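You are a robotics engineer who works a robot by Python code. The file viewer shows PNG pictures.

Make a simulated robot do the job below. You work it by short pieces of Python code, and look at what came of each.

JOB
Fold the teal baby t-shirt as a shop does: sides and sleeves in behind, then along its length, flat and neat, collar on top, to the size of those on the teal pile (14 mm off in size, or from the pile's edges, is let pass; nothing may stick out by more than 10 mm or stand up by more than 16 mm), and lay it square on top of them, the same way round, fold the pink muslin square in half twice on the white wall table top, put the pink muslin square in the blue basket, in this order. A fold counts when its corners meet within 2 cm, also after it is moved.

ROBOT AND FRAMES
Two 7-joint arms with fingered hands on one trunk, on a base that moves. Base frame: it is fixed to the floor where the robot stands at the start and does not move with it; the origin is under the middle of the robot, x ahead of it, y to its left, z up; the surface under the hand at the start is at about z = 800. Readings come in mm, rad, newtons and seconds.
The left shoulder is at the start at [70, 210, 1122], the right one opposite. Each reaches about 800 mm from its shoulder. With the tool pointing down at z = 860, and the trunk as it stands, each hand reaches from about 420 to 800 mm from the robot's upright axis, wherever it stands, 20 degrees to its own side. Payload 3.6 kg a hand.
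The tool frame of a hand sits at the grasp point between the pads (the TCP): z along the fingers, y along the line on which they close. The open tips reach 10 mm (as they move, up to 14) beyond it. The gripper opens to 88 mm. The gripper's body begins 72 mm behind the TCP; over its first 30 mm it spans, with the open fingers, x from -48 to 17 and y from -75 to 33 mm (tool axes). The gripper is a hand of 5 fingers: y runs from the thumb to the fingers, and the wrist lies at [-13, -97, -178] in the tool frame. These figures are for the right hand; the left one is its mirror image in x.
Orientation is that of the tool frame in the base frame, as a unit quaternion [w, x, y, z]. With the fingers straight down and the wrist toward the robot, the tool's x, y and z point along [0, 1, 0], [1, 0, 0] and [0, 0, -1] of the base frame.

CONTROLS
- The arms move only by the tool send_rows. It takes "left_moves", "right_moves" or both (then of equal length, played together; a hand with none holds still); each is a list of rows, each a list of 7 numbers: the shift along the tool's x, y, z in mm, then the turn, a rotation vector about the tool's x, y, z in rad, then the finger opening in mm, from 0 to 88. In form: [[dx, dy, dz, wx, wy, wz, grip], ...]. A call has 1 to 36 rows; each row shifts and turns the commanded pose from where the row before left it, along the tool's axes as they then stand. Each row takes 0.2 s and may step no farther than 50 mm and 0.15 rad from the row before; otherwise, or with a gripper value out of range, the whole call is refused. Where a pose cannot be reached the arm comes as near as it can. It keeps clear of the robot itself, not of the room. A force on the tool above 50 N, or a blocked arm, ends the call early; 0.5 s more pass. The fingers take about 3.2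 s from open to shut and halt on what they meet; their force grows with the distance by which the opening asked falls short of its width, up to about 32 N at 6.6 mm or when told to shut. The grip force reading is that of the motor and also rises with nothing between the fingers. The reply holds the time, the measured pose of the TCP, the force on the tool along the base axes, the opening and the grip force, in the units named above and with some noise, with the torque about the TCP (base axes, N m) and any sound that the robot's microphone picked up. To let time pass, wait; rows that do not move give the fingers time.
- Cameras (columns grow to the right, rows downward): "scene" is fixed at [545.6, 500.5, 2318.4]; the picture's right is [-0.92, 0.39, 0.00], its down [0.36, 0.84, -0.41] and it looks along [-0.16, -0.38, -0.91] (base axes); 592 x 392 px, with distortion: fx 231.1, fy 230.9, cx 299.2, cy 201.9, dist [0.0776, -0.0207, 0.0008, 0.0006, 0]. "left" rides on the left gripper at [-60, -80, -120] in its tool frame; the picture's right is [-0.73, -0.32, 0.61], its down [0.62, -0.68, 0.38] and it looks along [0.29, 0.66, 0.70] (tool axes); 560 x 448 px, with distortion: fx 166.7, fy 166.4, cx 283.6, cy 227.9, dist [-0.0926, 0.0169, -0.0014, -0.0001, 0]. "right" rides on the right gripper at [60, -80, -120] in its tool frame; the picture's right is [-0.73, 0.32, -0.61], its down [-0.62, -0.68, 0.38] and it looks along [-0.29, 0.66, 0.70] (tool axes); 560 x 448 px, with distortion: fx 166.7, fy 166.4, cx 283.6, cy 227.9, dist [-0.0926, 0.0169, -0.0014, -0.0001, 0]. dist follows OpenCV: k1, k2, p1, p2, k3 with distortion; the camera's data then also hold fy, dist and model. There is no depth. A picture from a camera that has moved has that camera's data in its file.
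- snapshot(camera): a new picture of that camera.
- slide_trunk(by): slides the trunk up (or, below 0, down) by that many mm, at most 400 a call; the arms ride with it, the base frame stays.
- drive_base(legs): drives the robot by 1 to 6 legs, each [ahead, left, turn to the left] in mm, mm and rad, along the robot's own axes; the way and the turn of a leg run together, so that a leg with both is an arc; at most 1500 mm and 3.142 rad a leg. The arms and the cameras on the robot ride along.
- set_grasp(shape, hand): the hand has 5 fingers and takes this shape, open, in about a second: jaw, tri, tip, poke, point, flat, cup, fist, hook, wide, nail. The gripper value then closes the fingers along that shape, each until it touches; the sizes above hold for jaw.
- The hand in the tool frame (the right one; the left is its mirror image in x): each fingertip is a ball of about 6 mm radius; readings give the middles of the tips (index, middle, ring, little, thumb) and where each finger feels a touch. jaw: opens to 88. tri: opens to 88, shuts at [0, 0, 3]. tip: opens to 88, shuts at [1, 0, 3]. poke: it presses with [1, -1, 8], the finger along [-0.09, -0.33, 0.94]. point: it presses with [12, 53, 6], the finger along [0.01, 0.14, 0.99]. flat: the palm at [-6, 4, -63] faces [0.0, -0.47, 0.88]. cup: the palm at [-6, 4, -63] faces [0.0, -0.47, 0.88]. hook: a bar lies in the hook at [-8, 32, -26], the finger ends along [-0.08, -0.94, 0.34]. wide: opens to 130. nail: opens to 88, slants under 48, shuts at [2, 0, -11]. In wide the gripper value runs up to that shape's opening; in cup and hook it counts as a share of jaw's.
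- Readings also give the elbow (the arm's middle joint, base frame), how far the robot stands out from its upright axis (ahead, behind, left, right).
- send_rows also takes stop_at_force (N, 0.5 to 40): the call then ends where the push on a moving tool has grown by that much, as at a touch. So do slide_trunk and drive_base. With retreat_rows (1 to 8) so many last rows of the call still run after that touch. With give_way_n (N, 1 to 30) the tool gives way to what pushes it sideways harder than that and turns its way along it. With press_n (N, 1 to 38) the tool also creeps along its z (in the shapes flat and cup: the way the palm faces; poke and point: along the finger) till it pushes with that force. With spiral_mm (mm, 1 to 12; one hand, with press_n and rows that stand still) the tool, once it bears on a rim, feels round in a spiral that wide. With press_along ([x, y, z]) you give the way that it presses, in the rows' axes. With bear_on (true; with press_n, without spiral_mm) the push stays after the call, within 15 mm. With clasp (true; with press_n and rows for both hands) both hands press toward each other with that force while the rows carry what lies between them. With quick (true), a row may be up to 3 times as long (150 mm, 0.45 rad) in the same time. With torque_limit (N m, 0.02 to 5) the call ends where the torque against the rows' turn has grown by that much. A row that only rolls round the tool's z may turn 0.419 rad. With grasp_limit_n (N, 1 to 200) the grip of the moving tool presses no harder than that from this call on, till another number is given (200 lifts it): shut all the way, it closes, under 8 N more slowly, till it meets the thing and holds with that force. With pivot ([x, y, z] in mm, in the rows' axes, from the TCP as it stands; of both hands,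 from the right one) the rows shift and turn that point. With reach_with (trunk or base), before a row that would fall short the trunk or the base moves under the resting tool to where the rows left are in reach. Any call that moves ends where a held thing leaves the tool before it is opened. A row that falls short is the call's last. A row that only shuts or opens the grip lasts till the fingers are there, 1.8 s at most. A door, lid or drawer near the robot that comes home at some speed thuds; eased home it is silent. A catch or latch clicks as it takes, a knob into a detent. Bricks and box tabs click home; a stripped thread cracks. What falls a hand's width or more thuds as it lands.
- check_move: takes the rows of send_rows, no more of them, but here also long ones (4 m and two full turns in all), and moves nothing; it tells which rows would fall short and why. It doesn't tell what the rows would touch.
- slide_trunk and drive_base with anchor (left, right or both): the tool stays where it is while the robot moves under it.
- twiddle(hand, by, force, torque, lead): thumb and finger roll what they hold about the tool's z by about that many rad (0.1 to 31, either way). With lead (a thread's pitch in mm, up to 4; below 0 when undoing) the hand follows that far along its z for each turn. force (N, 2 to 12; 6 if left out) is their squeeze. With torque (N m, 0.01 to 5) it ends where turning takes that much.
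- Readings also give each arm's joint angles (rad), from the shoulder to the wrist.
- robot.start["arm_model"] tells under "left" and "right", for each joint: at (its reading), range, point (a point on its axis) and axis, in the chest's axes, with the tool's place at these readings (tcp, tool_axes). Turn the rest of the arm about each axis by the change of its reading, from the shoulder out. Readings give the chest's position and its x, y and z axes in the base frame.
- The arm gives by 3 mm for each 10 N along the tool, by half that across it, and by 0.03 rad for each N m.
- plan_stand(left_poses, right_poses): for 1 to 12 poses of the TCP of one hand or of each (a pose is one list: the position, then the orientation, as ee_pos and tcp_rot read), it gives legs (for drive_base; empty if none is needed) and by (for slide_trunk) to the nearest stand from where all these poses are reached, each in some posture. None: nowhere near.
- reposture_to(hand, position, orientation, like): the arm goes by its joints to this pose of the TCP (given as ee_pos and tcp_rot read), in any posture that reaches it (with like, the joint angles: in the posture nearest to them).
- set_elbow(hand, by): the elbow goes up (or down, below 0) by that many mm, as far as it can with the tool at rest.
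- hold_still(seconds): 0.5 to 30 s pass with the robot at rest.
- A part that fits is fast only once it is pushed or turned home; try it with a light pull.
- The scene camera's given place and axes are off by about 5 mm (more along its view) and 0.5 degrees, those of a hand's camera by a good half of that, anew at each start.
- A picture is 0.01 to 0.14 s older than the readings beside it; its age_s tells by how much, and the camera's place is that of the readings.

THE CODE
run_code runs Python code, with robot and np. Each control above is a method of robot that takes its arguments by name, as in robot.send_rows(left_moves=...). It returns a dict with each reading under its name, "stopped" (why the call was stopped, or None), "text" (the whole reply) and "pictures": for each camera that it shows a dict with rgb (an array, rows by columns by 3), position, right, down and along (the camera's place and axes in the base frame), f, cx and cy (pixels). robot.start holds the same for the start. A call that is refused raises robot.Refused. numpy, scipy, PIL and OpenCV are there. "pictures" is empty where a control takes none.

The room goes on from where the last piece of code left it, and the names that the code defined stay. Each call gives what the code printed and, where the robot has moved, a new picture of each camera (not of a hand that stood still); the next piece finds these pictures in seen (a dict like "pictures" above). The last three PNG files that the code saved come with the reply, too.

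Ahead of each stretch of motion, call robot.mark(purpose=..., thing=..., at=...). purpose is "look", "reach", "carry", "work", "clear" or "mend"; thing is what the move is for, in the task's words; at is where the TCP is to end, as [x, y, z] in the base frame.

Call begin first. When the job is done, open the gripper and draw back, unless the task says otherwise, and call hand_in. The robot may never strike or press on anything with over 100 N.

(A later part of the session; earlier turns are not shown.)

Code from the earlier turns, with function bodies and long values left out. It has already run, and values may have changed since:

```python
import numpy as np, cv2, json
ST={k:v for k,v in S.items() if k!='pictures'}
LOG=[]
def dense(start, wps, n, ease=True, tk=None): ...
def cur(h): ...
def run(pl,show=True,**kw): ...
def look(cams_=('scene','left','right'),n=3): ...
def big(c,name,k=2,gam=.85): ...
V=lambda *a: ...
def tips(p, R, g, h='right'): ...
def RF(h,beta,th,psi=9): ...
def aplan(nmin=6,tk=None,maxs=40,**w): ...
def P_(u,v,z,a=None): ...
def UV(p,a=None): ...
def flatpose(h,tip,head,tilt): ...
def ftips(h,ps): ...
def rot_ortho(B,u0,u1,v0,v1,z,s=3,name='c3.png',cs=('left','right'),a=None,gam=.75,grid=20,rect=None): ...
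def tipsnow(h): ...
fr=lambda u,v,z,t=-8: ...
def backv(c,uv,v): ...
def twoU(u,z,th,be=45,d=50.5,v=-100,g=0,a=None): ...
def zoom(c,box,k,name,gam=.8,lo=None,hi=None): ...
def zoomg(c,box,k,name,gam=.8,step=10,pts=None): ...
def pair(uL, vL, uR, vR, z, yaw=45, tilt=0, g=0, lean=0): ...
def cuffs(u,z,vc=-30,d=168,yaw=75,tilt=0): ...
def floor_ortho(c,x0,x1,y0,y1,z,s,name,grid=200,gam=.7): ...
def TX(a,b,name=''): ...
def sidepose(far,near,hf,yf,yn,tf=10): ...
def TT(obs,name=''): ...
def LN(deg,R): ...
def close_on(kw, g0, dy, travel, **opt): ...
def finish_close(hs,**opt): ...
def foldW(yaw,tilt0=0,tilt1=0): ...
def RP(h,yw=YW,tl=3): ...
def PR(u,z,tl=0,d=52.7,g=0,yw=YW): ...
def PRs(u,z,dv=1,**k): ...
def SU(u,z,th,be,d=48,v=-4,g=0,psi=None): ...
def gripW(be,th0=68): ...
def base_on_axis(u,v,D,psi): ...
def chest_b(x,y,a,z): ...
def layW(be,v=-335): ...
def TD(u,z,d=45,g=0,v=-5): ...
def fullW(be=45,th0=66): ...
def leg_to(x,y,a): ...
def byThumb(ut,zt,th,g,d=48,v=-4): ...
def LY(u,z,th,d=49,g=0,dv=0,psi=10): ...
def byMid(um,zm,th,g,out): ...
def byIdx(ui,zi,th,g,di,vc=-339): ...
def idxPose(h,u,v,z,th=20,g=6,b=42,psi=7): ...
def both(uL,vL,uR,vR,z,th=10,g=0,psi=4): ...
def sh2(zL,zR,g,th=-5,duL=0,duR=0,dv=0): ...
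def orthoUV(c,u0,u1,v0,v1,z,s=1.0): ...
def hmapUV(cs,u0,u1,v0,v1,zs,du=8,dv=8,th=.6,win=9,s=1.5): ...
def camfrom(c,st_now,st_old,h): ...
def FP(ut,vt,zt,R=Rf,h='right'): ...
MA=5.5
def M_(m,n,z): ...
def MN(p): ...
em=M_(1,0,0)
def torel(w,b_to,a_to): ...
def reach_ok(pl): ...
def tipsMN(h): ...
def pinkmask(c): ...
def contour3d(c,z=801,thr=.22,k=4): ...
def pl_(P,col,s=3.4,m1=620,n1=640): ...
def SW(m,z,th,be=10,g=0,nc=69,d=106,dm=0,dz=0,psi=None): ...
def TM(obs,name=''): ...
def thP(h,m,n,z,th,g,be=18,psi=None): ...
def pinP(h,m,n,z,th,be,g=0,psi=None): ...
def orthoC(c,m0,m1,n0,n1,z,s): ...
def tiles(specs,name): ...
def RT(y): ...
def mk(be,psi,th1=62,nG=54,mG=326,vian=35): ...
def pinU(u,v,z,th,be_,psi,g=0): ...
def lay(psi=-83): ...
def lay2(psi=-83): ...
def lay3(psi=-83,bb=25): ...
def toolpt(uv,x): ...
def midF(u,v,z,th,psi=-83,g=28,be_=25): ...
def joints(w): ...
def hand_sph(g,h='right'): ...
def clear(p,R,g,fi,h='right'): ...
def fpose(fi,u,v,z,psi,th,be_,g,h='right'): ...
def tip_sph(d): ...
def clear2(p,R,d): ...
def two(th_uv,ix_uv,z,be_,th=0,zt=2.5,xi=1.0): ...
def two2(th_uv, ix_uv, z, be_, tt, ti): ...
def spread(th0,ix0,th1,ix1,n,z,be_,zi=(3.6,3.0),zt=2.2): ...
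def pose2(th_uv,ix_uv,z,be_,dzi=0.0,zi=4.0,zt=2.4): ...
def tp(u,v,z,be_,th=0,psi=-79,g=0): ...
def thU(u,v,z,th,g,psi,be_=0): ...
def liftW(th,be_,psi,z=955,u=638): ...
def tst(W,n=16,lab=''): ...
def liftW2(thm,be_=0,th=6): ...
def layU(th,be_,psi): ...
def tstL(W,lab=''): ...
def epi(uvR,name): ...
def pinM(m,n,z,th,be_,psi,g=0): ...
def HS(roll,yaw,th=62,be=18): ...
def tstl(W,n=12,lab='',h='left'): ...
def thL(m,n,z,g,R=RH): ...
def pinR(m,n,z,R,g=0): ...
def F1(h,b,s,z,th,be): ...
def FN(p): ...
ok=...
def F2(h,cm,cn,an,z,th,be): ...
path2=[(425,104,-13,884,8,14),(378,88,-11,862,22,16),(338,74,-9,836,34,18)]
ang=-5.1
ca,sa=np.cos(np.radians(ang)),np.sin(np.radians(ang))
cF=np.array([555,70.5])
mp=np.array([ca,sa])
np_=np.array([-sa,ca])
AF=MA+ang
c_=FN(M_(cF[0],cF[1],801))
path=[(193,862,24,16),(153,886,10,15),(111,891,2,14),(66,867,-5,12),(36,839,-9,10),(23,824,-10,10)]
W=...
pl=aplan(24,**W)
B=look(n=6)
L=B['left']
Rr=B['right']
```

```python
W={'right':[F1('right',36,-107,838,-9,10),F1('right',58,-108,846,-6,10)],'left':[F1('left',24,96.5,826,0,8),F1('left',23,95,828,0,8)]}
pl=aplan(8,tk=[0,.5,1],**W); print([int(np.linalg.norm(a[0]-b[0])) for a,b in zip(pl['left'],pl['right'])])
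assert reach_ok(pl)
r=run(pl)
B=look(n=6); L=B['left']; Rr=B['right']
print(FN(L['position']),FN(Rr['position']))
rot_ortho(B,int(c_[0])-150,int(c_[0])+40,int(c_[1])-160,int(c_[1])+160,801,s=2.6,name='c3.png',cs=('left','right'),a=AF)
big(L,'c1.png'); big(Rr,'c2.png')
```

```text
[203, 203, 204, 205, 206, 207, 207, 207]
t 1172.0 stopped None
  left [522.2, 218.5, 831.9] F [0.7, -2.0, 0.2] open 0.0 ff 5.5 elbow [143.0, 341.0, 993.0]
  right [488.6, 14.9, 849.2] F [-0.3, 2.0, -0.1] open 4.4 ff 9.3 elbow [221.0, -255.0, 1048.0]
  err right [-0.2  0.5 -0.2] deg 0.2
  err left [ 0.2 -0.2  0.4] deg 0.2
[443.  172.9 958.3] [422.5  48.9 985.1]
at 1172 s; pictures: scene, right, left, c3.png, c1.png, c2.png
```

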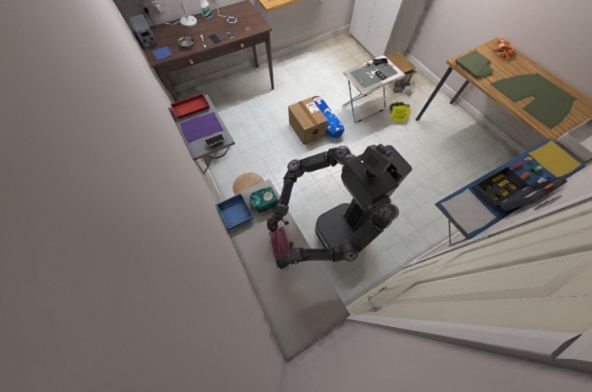

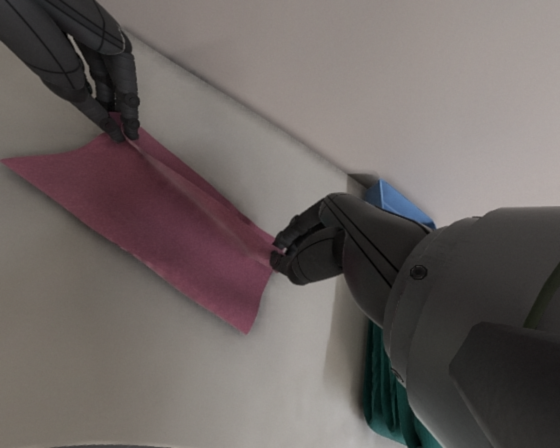

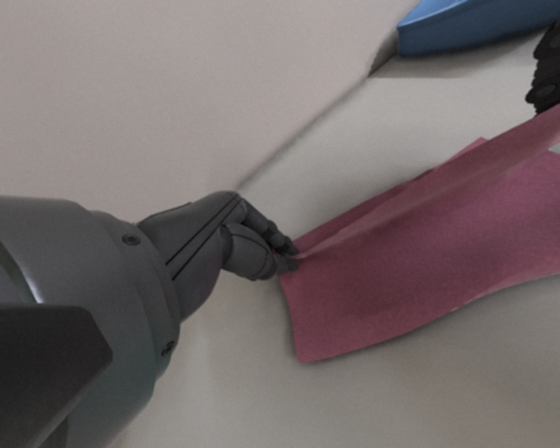

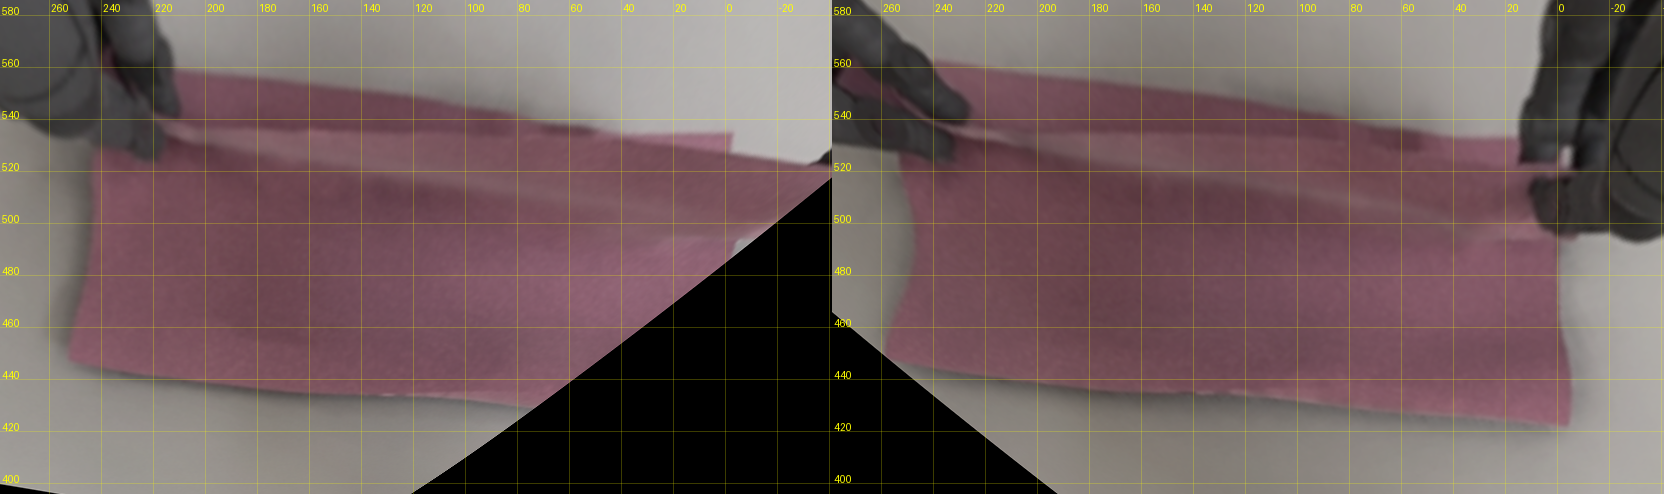

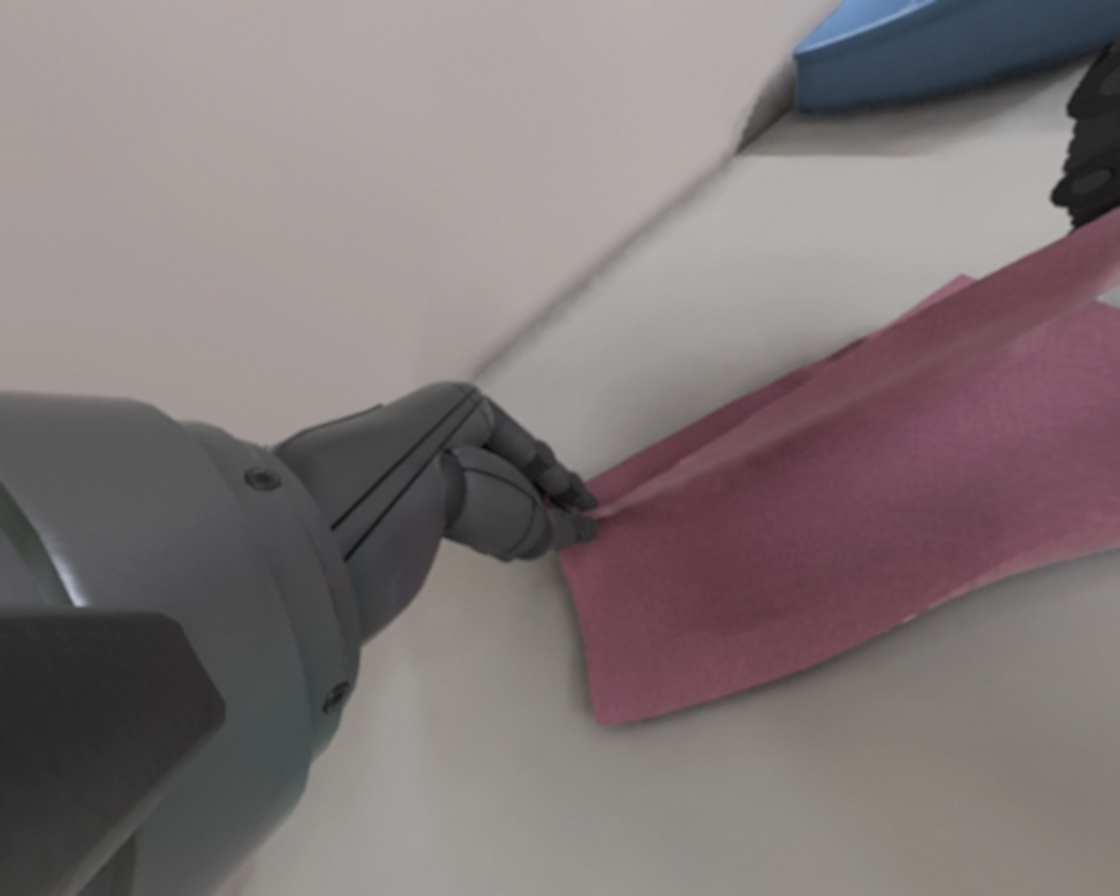

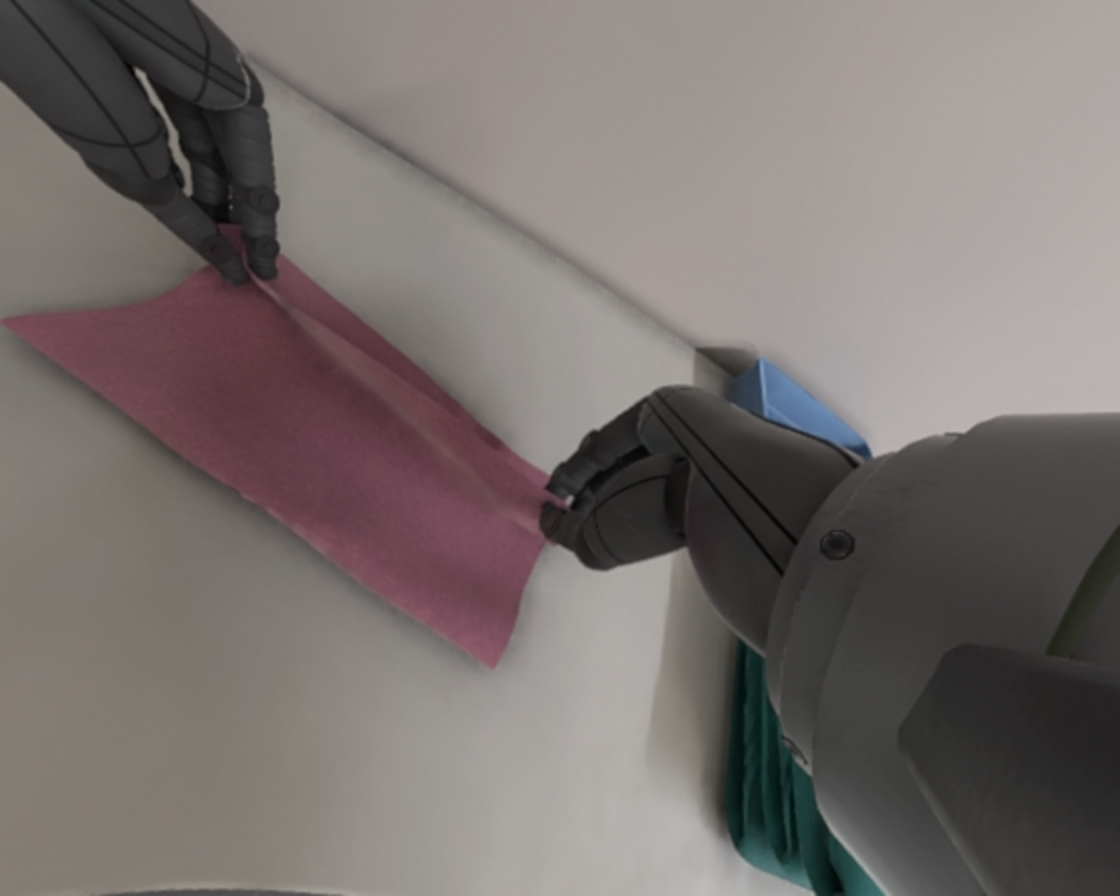

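```python
def G1(h,m,n,z,th,be): return F1(h,546.5-m,n-119.6,z,th,be)
Wr=[G1('right',450,15,880,-2,11),G1('right',403,20,894,4,12),G1('right',428,17,890,0,11),G1('right',468,14,867,-5,10),G1('right',498,13,841,-8,10),G1('right',514,13,823,-10,10)]
Wl=[G1('left',497,210,854,0,8),G1('left',465,210,874,2,9),G1('left',475,210,868,1,8),G1('left',500,212,850,0,8),G1('left',517,214,834,0,8),G1('left',524,215,823,0,8)]
pl=aplan(24,tk=[0,.17,.4,.56,.72,.87,1],right=Wr,left=Wl); print([int(np.linalg.norm(a[0]-b[0])) for a,b in zip(pl['left'],pl['right'])])
assert reach_ok(pl)
r=run(pl)
B=look(n=6); L=B['left']; Rr=B['right']
print(FN(L['position']),FN(Rr['position']))
rot_ortho(B,int(c_[0])-150,int(c_[0])+40,int(c_[1])-160,int(c_[1])+160,801,s=2.6,name='c3.png',cs=('left','right'),a=AF)
big(L,'c1.png'); big(Rr,'c2.png')
```

```text
[206, 206, 205, 205, 204, 203, 203, 202, 202, 202, 202, 201, 200, 201, 202, 202, 202, 203, 203, 203, 203, 203, 203, 203]
t 1177.2 stopped None
  left [522.5, 219.6, 826.5] F [0.8, -0.2, 0.9] open 0.0 ff 5.5 elbow [140.0, 339.0, 991.0]
  right [515.1, 15.1, 826.8] F [-0.4, 0.5, 1.3] open 4.4 ff 8.5 elbow [228.0, -224.0, 1045.0]
  err right [ 0.6 -0.8  0.4] deg 0.5
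  err left [-0.   0.5  0. ] deg 0.4
[442.7 174.9 952.8] [457.3  49.1 966.6]
at 1177 s; pictures: scene, right, left, c3.png, c1.png, c2.png
```

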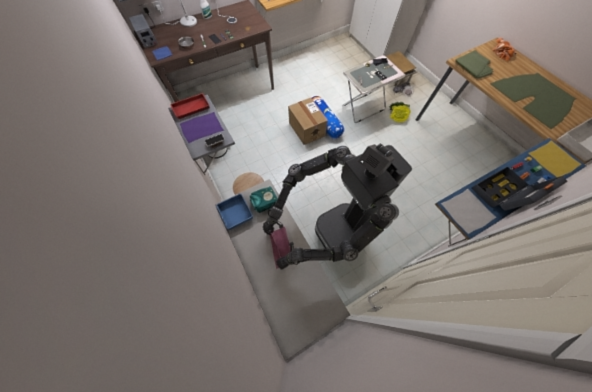

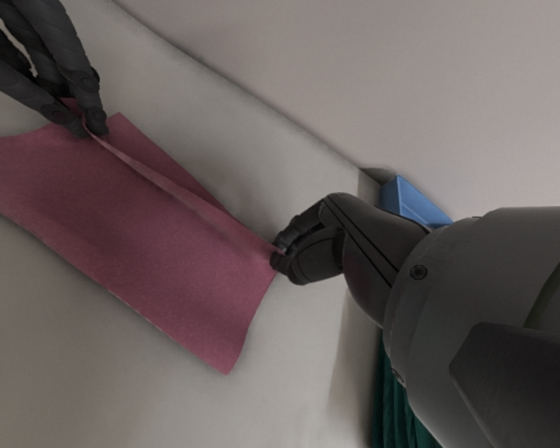

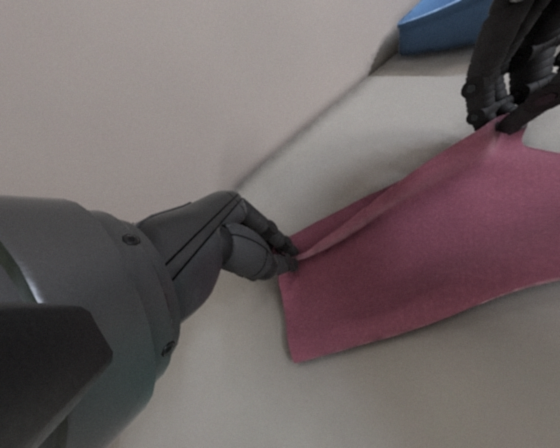

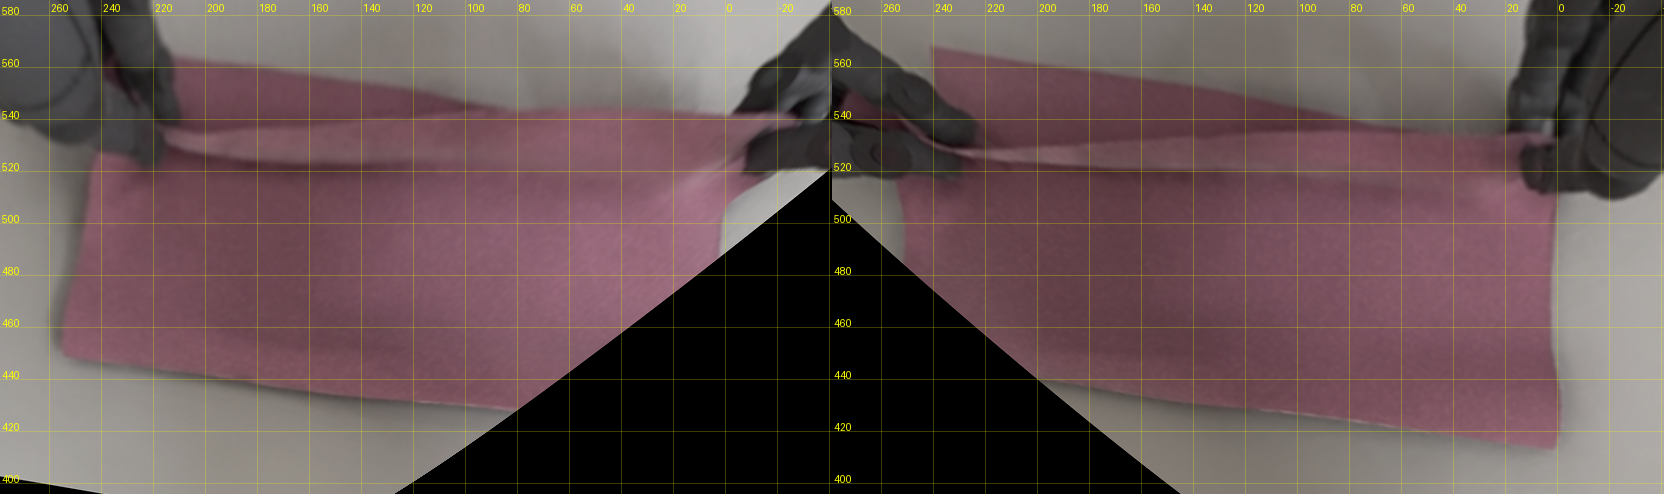

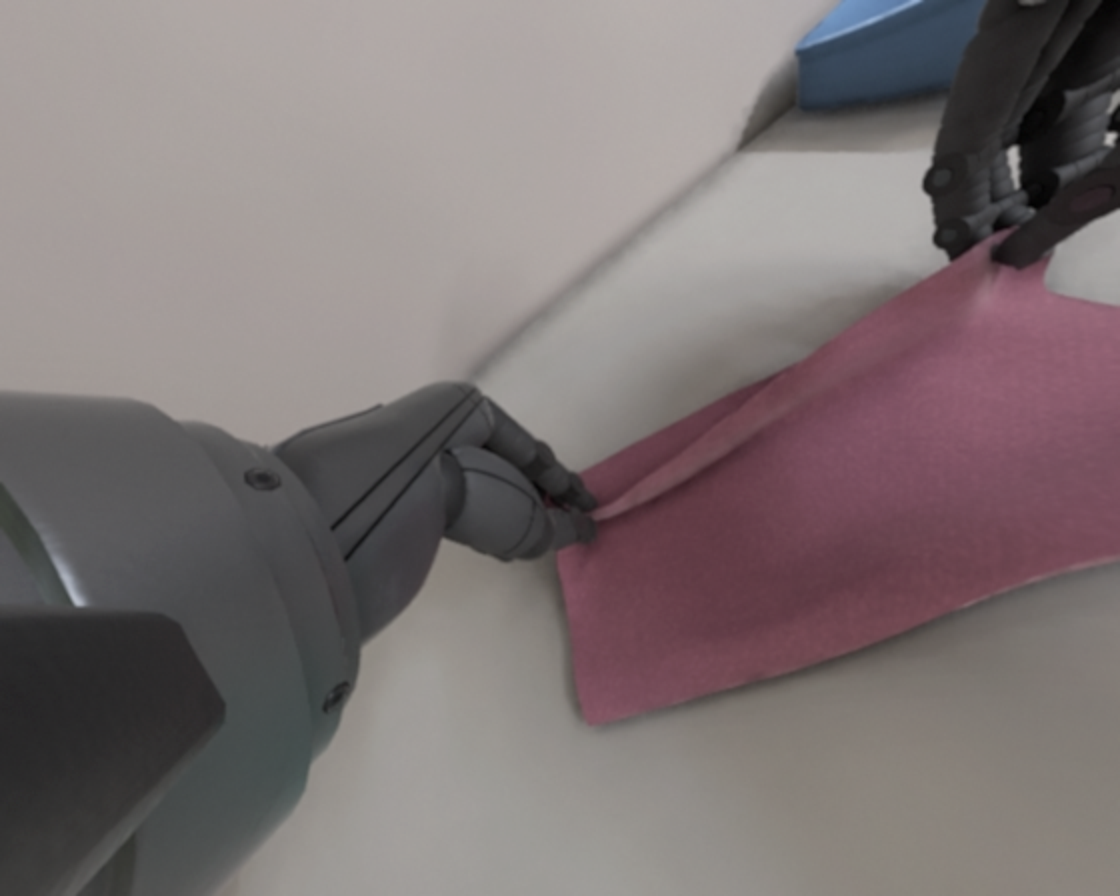

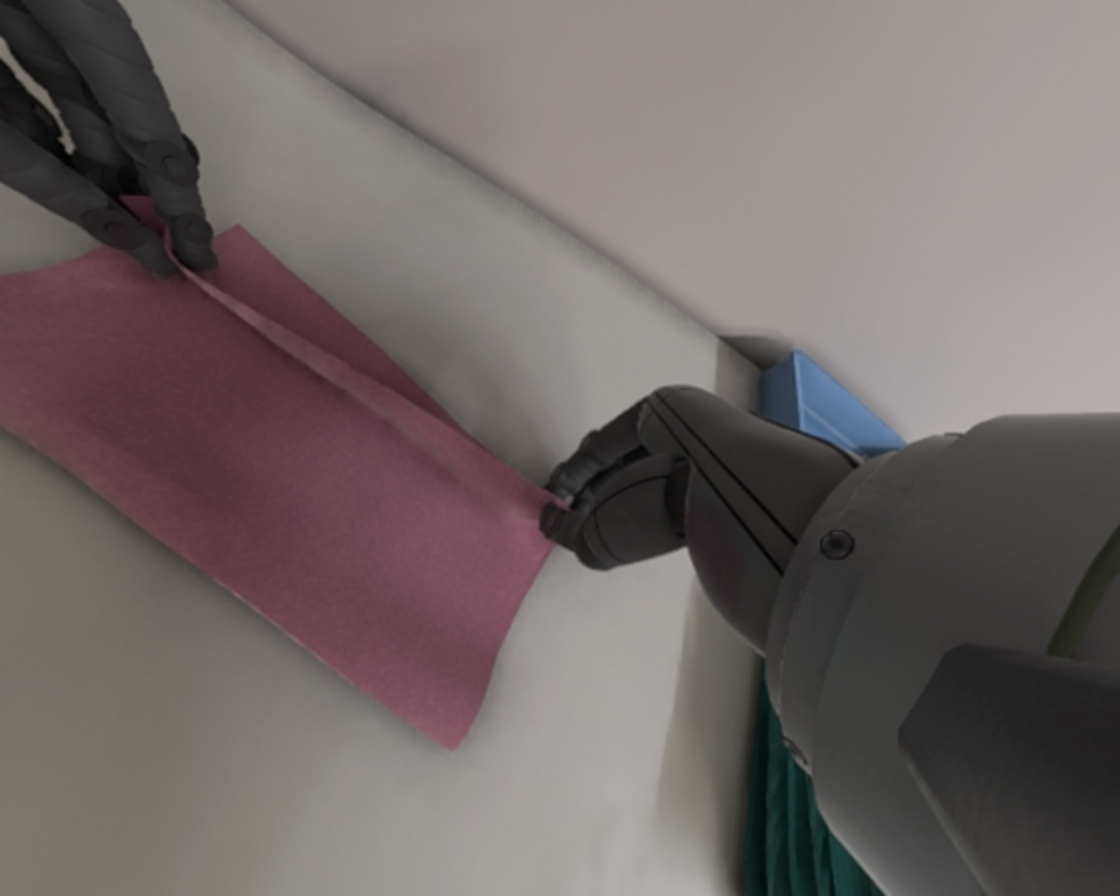

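```python
e1=M_(mp[0],mp[1],0); e2=M_(np_[0],np_[1],0)
p,R,_=cur('right'); b=p+e1*2-V(0,0,8)
qr=[(p+(b-p)*k/4,R,0) for k in (1,2,3,4)]
for k in range(5): qr.append((b+e1*min(11,2.8*(k+.5))+V(0,0,1.0*k),R,24))
pL,RL_,_=cur('left'); tl=pL+RL_@np.array(ST['left_fingertips'][4])
RL2=RF('left',4,7,AF); tgt=tl+e1*11; tgt[2]=811.5
ql=dense(cur('left'),[(tgt-RL2@np.array(ST['left_fingertips'][4]),RL2,0)],6,True,None); ql+=[ql[-1]]*3
pl={'left':ql,'right':qr}; assert reach_ok(pl)
robot.mark(purpose='clear',thing='pink muslin square',at=qr[-1][0].round().tolist())
r=run(pl)
print(tipsMN('left'),tipsMN('right'))
p,R,_=cur('left')
q=[(p,R,0)]*4+[(p+R[:,1]*x,R,g) for x,g in [(1,10),(4,14),(7,18),(9.5,22),(12,27),(14.5,32),(17,37),(19.5,42),(21,42),(22,42)]]
assert reach_ok({'left':q})
r=run({'left':q},press_n=3)
print(tipsMN('left'))
B=look(('left','right'),n=6); L=B['left']; Rr=B['right']
rot_ortho(B,int(c_[0])-150,int(c_[0])+40,int(c_[1])-160,int(c_[1])+160,803,s=2.6,name='c3.png',cs=('left','right'),a=AF)
zoomg(L,(230,190,370,310),7,'c1.png'); big(Rr,'c2.png')
```

```text
t 1179.6 stopped None
  left [532.9, 219.3, 815.5] F [0.7, -0.1, 1.6] open 0.0 ff 5.4 elbow [135.0, 335.1, 981.0]
  right [527.1, 14.8, 822.0] F [-0.9, 0.2, 0.3] open 24.5 ff 0.0 elbow [233.0, -212.0, 1049.0]
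  err left [-0.2 -0.1  0.3] deg 0.5
  err right [-1.  -0.4 -0.8] deg 0.6
[[554.3, 161.3, 812.6], [553.0, 175.6, 811.0], [552.9, 190.9, 814.1], [554.3, 203.8, 822.4], [546.1, 167.2, 811.8]] [[543.8, -31.3, 815.4], [540.6, -46.4, 814.2], [541.3, -59.6, 815.4], [542.7, -74.2, 821.9], [507.4, -32.9, 823.2]]
t 1183.4 stopped None
  left [555.5, 219.0, 814.6] F [0.3, -0.1, 0.9] open 40.1 ff 0.1 elbow [153.0, 317.0, 998.0]
  right [527.5, 15.4, 822.3] F [-0.9, 0.3, 0.2] open 24.5 ff 0.0 elbow [233.0, -212.0, 1050.0]
  err left [ 0.7 -0.5 -3.4] deg 0.1
[[600.5, 157.1, 814.9], [601.7, 171.7, 814.1], [602.7, 185.6, 816.0], [605.3, 198.2, 825.0], [547.5, 166.5, 808.1]]
at 1183 s; pictures: scene, right, left, c3.png, c1.png, c2.png
```

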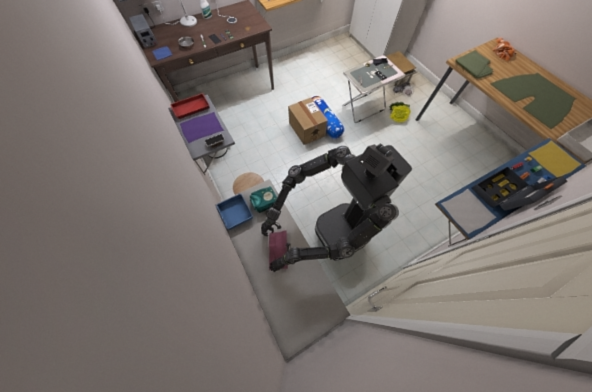

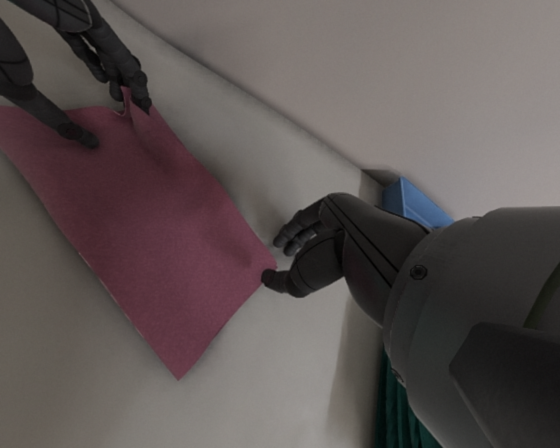

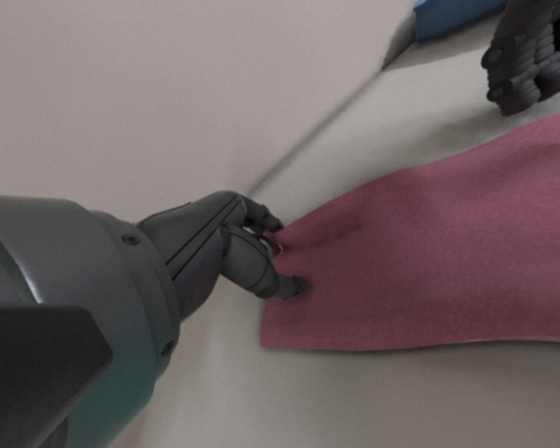

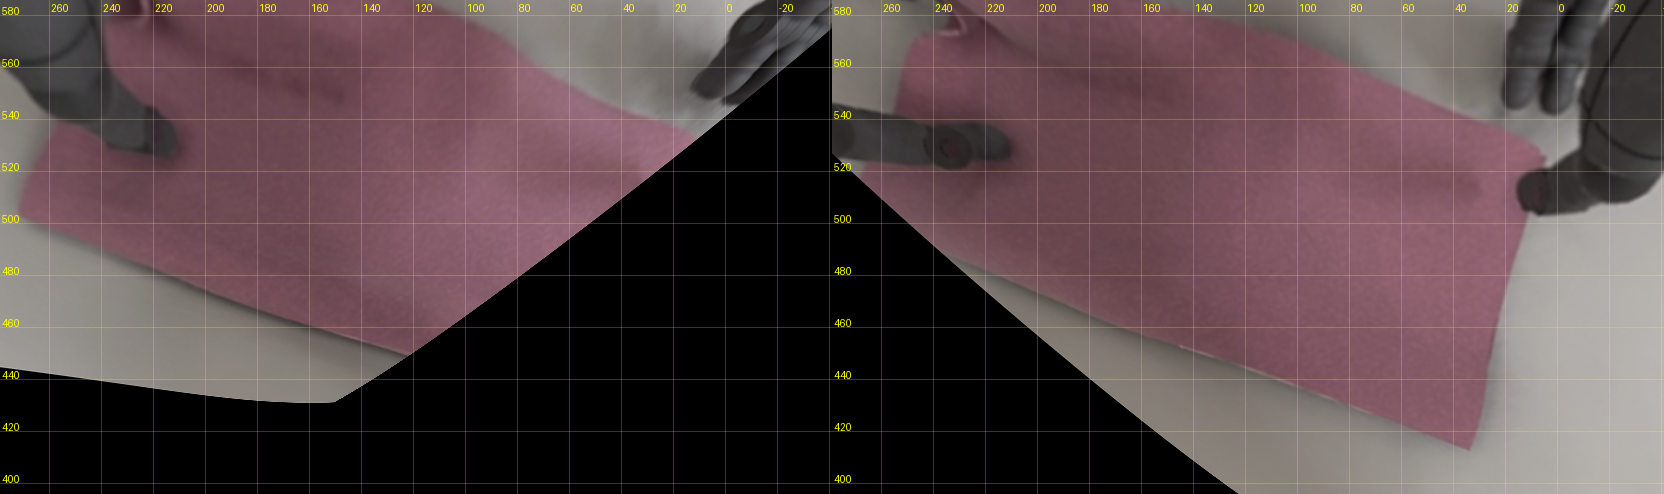

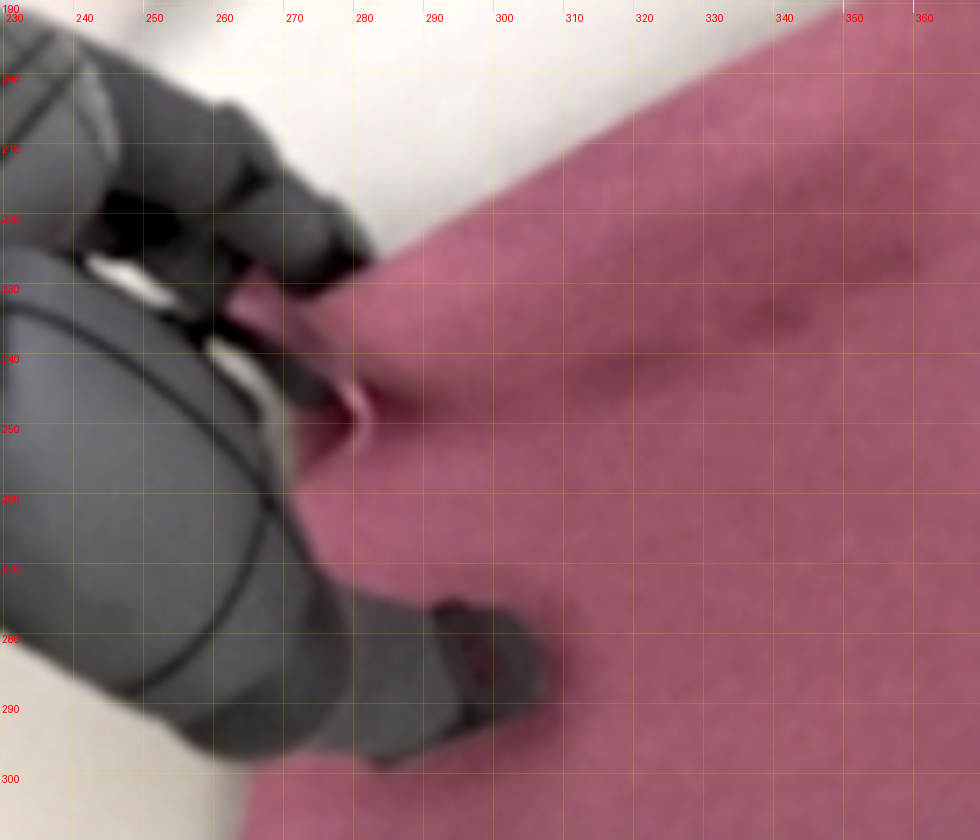

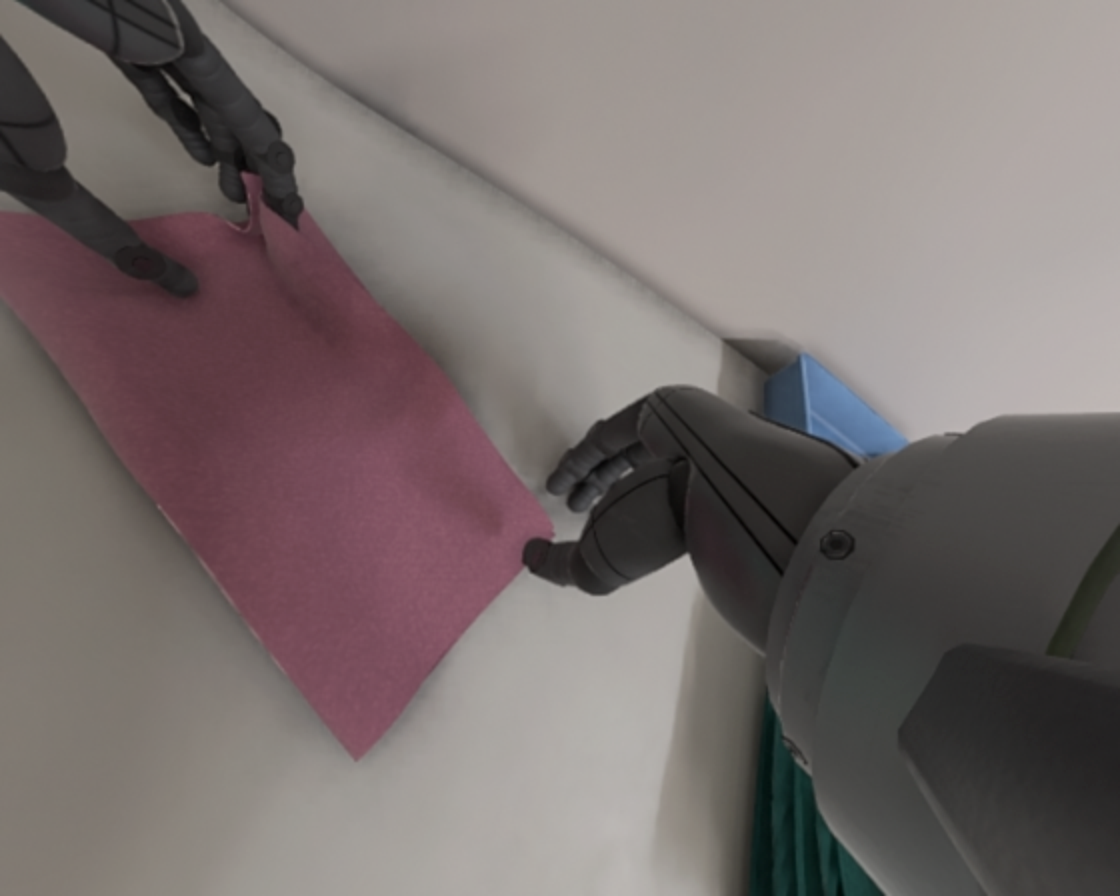

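```python
seen_={}
for s in LOG:
    for h in ('left','right'):
        k=s.get(h+'_shape')
        if k and k!='jaw' and (k,h) not in seen_: seen_[(k,h)]=1; print(k,h,s[h+'_opening'],s[h+'_fingertips'])
print(ST['left_fingertips'])
g=[(s['left_opening'],s['left_fingertips'][0][0],s['left_fingertips'][1][0]) for s in LOG if s.get('left_shape')=='jaw' and s['left_opening']>15]
g=np.array(g)
for lo,hi in [(15,28),(28,45),(45,70),(70,95)]:
    a=g[(g[:,0]>lo)&(g[:,0]<=hi)]; print(lo,hi,len(a),np.median(a,0) if len(a) else '')
rot_ortho(B,390,640,-20,300,803,s=2.6,name='c3.png',cs=('left','right'),a=AF)
zoomg(Rr,(90,60,180,160),10,'c2.png',gam=.6)
```

```text
flat left 80.6 [[-9.5, 77.9, -16.7], [8.8, 86.7, -13.9], [27.7, 76.0, -15.2], [46.2, 59.4, -25.9], [-40.2, 43.9, -37.8]]
flat right 80.6 [[10.2, 78.6, -19.3], [-9.0, 82.8, -9.5], [-27.2, 74.6, -12.3], [-45.7, 60.0, -26.7], [38.9, 44.1, -37.7]]
tip right 77.5 [[1.3, 49.6, 1.5], [-7.9, -2.9, -38.0], [-20.5, -7.5, -43.9], [-30.3, -7.6, -47.0], [0.1, -49.2, 1.9]]
[[-5.1, 27.0, 3.2], [9.6, 26.8, 2.9], [23.3, 26.8, 0.0], [35.5, 29.3, -9.6], [-0.3, -27.1, 3.4]]
15 28 55 [23.5 -5.2  8.5]
28 45 98 [29.2 -5.3  9. ]
45 70 7 [50.3 -5.1  8.6]
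70 95 11 [86.  -5.   8.9]
at 1183 s; pictures: c3.png, c2.png
```

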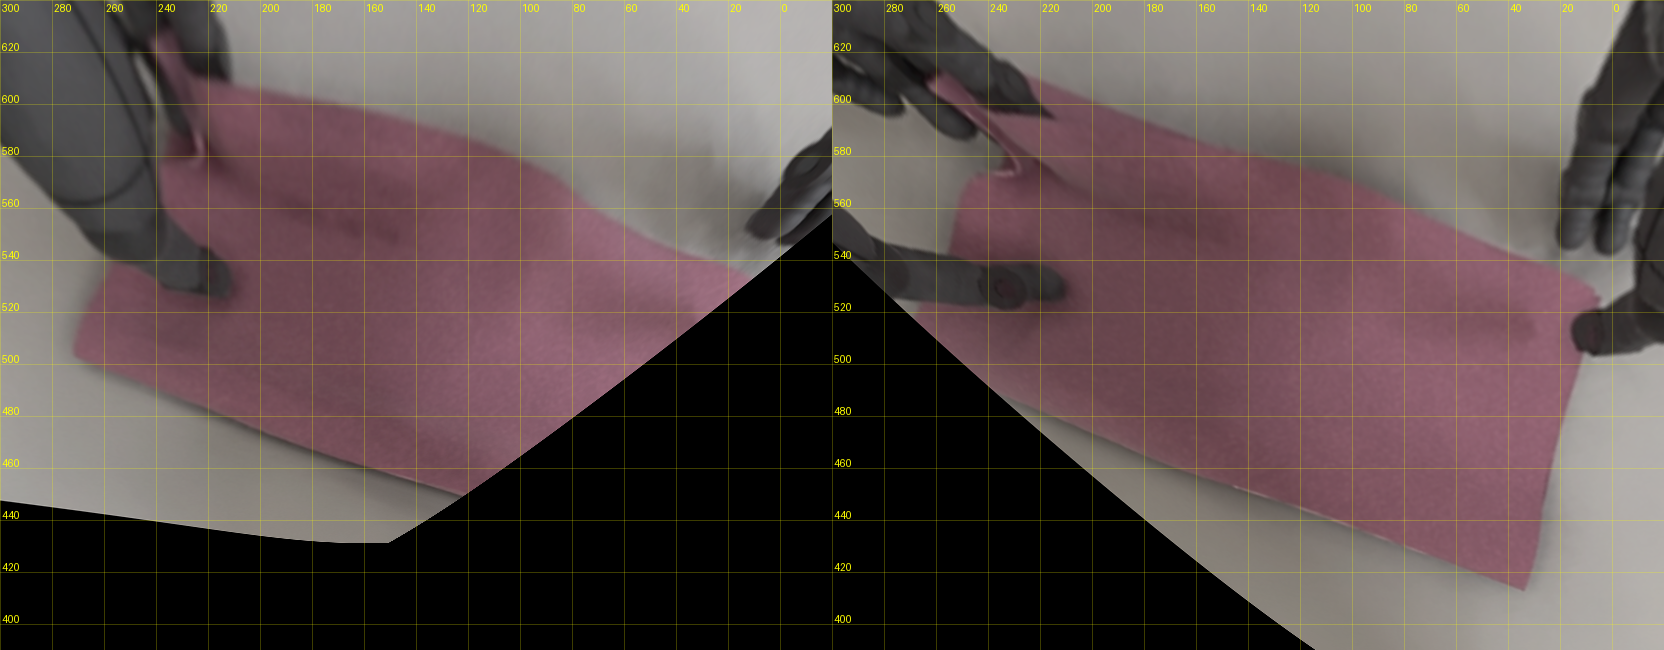

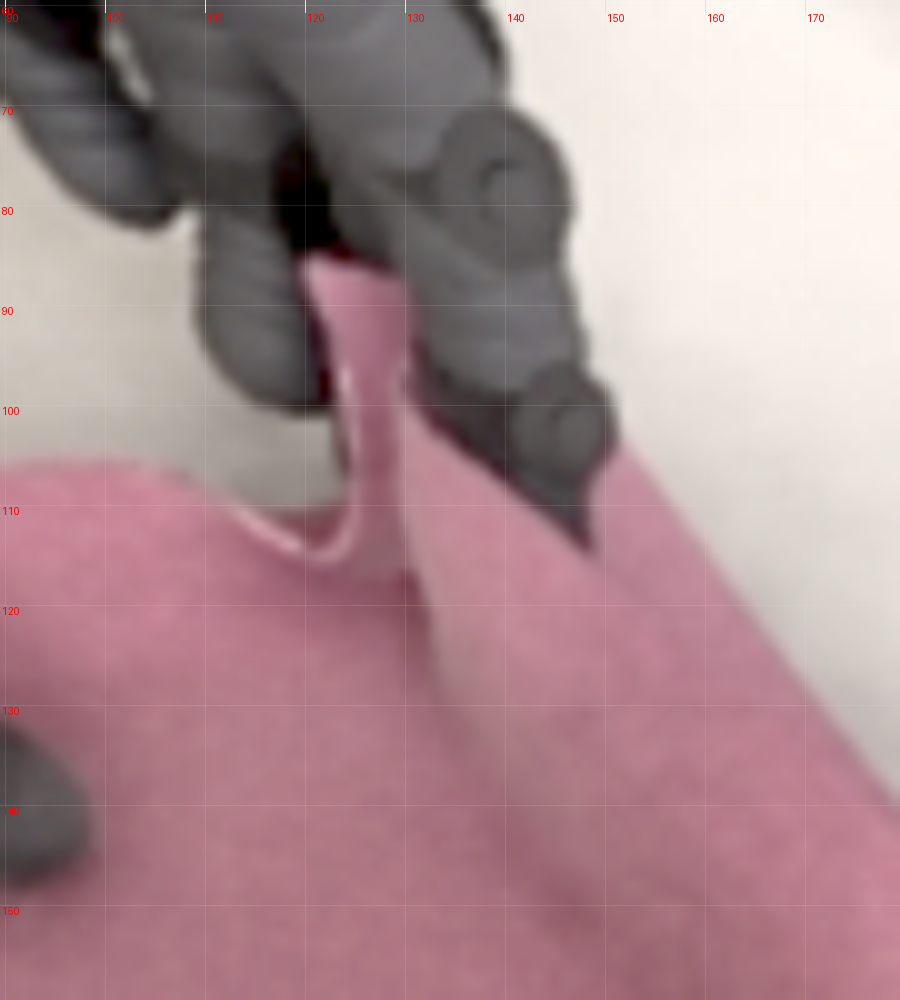

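```python
p,R,_=cur('left')
r=run({'left':[(p,R,42)]*6},press_n=6.5)
print(tipsMN('left'))
p,R,_=cur('left'); t0=tips(p,R,42,'left')[4]
q=[]
for k in range(1,12):
    f=min(1,k/9); g=42+30*f; Rk=RF('left',4,7+13*f,AF); gl=42+30*min(1,max(0,(k-.3)/9))
    q.append((t0-tips(np.zeros(3),Rk,gl,'left')[4],Rk,g))
assert reach_ok({'left':q})
r=run({'left':q},press_n=6.5)
print(tipsMN('left'))
B=look(('left','right'),n=6); L=B['left']; Rr=B['right']
rot_ortho(B,390,640,-20,300,803,s=2.6,name='c3.png',cs=('left','right'),a=AF)
zoomg(Rr,(40,40,200,180),6,'c2.png',gam=.6)
```

```text
t 1185.0 stopped None
  left [555.7, 218.8, 813.9] F [0.2, 1.5, 6.3] open 42.2 ff 0.0 elbow [153.0, 316.0, 999.0]
  right [527.1, 15.4, 822.5] F [-0.8, 0.2, 0.3] open 24.5 ff 0.1 elbow [233.0, -211.0, 1050.0]
  err left [ 0.2 -0.2 -0.7] deg 0.4
[[600.6, 156.7, 814.2], [601.9, 171.4, 813.5], [603.0, 185.2, 815.5], [605.6, 197.8, 824.5], [546.7, 167.3, 808.5]]
t 1187.9 stopped None
  left [567.9, 217.7, 825.1] F [-0.5, -0.6, 8.3] open 71.4 ff 0.0 elbow [134.0, 323.0, 977.0]
  right [526.8, 15.2, 822.8] F [-1.1, 0.4, 0.0] open 24.5 ff 0.2 elbow [233.0, -211.0, 1050.0]
  err left [-0.  -1.3 -0.1] deg 0.3
[[625.6, 152.7, 835.8], [626.1, 168.6, 836.0], [628.0, 182.0, 837.3], [625.4, 195.1, 849.2], [543.2, 164.3, 809.2]]
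at 1188 s; pictures: scene, left, c3.png, c2.png
```

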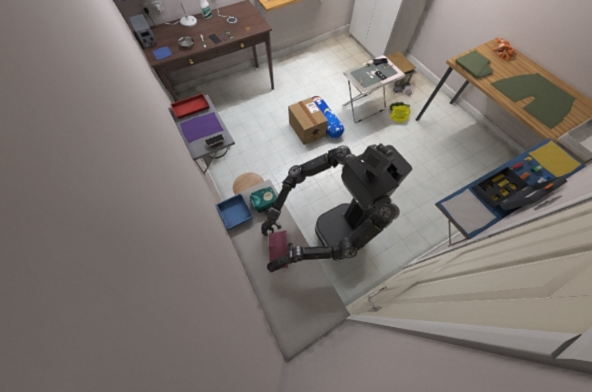

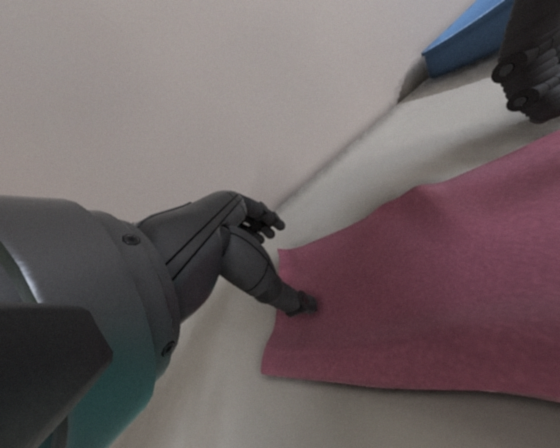

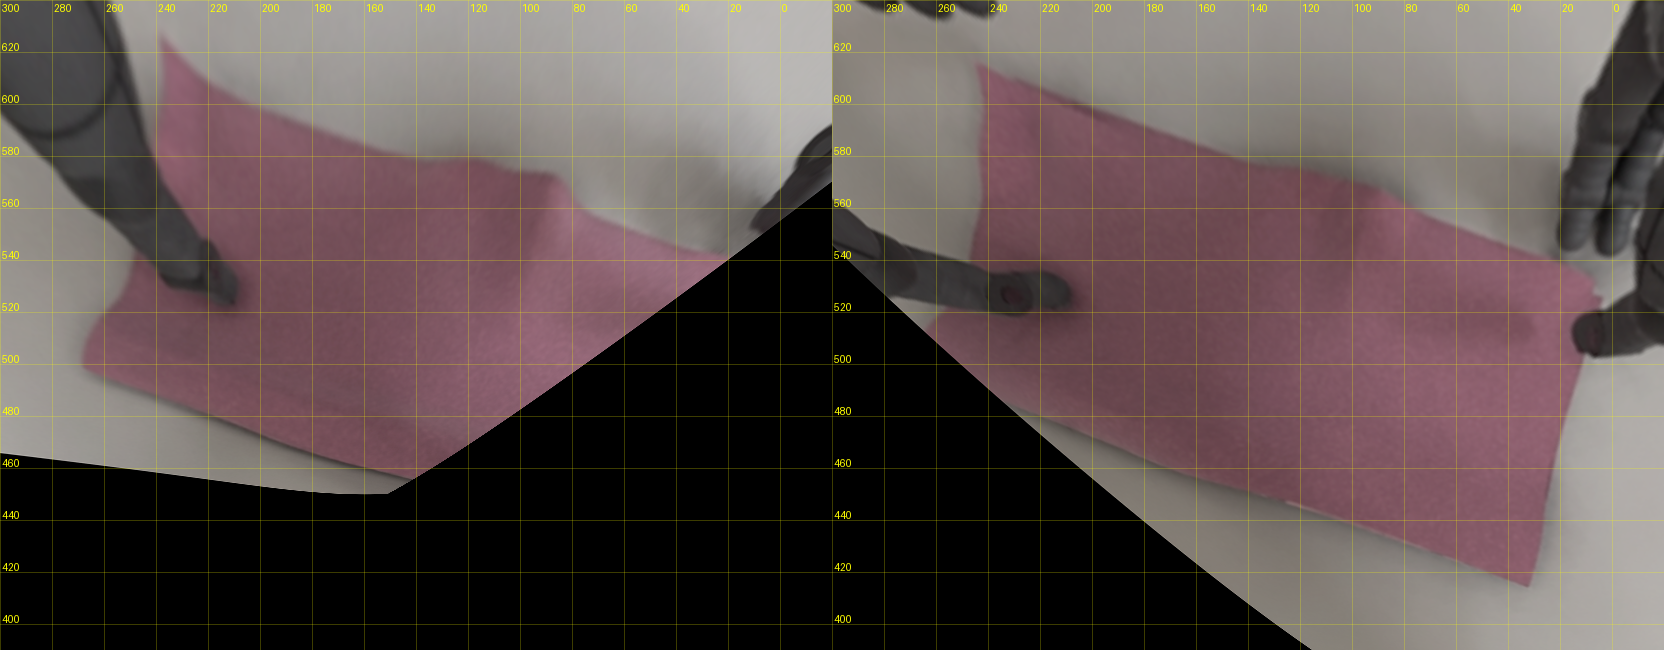

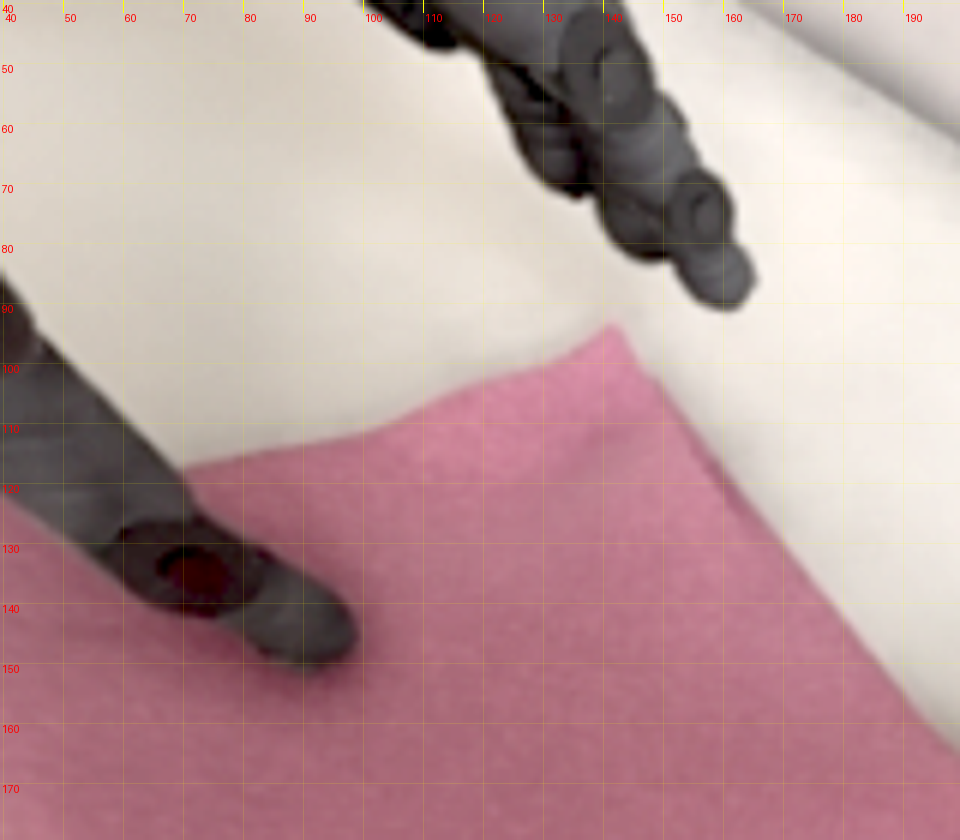

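```python
def fL(m,n,z,th,g,fi=1,be=3,psi=None):
    R=RF('left',be,th,AF if psi is None else psi); return (M_(m,n,z)-tips(np.zeros(3),R,g,'left')[fi],R,g)
p,R,_=cur('left'); pr,Rr_,_=cur('right')
Wl=[(p+V(0,0,9),R,76),fL(615,171,826,3,80),fL(617,173,814,-3,80)]
Wr=[(pr+V(0,0,10),Rr_,30),(pr+V(0,0,36)-em*4,Rr_,50),(M_(515,-12,878),RF('right',6,-2,MA+10),70)]
pl=aplan(11,tk=[0,.25,.7,1],left=Wl,right=Wr)
assert reach_ok(pl)
print([MN(tips(*a,'left'))[[1,4],2].round().tolist() for a in pl['left']])
robot.mark(purpose='work',thing='pink muslin square, flatten the corner',at=Wl[-1][0].round().tolist())
r=run(pl)
p,R,_=cur('left')
r=run({'left':[(p,R,80)]*9},press_n=5)
print(tipsMN('left'))
B=look(('left','right'),n=4); L=B['left']; Rr=B['right']
rot_ortho(B,390,660,-50,250,803,s=2.6,name='c3.png',cs=('left','right'),a=MA)
```

```text
[[837.0, 810.0], [840.0, 813.0], [843.0, 816.0], [845.0, 818.0], [839.0, 821.0], [832.0, 822.0], [825.0, 823.0], [821.0, 823.0], [817.0, 822.0], [815.0, 821.0], [814.0, 821.0]]
t 1190.9 stopped None
  left [553.1, 223.7, 816.1] F [0.4, 0.0, 1.0] open 80.6 ff 0.0 elbow [174.0, 299.0, 1027.0]
  right [514.3, 37.5, 877.0] F [-0.1, 0.9, 0.0] open 73.1 ff 0.1 elbow [234.0, -233.0, 1064.0]
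  err left [ 1.2  1.1 -4.1] deg 0.4
  err right [ 0.5  0.1 -1. ] deg 0.4
t 1192.9 stopped None
  left [552.8, 223.2, 813.4] F [0.7, 0.5, 4.9] open 80.2 ff 0.0 elbow [173.0, 298.0, 1026.0]
  right [514.2, 37.9, 877.4] F [-0.1, 0.8, 0.3] open 73.1 ff 0.0 elbow [235.0, -232.0, 1064.0]
  err left [-0.3 -0.5 -2.7] deg 0.4
[[617.0, 159.6, 808.3], [618.8, 174.0, 808.0], [619.8, 188.1, 810.2], [617.7, 201.6, 822.9], [525.4, 173.7, 812.9]]
at 1193 s; pictures: scene, right, left, c3.png
```

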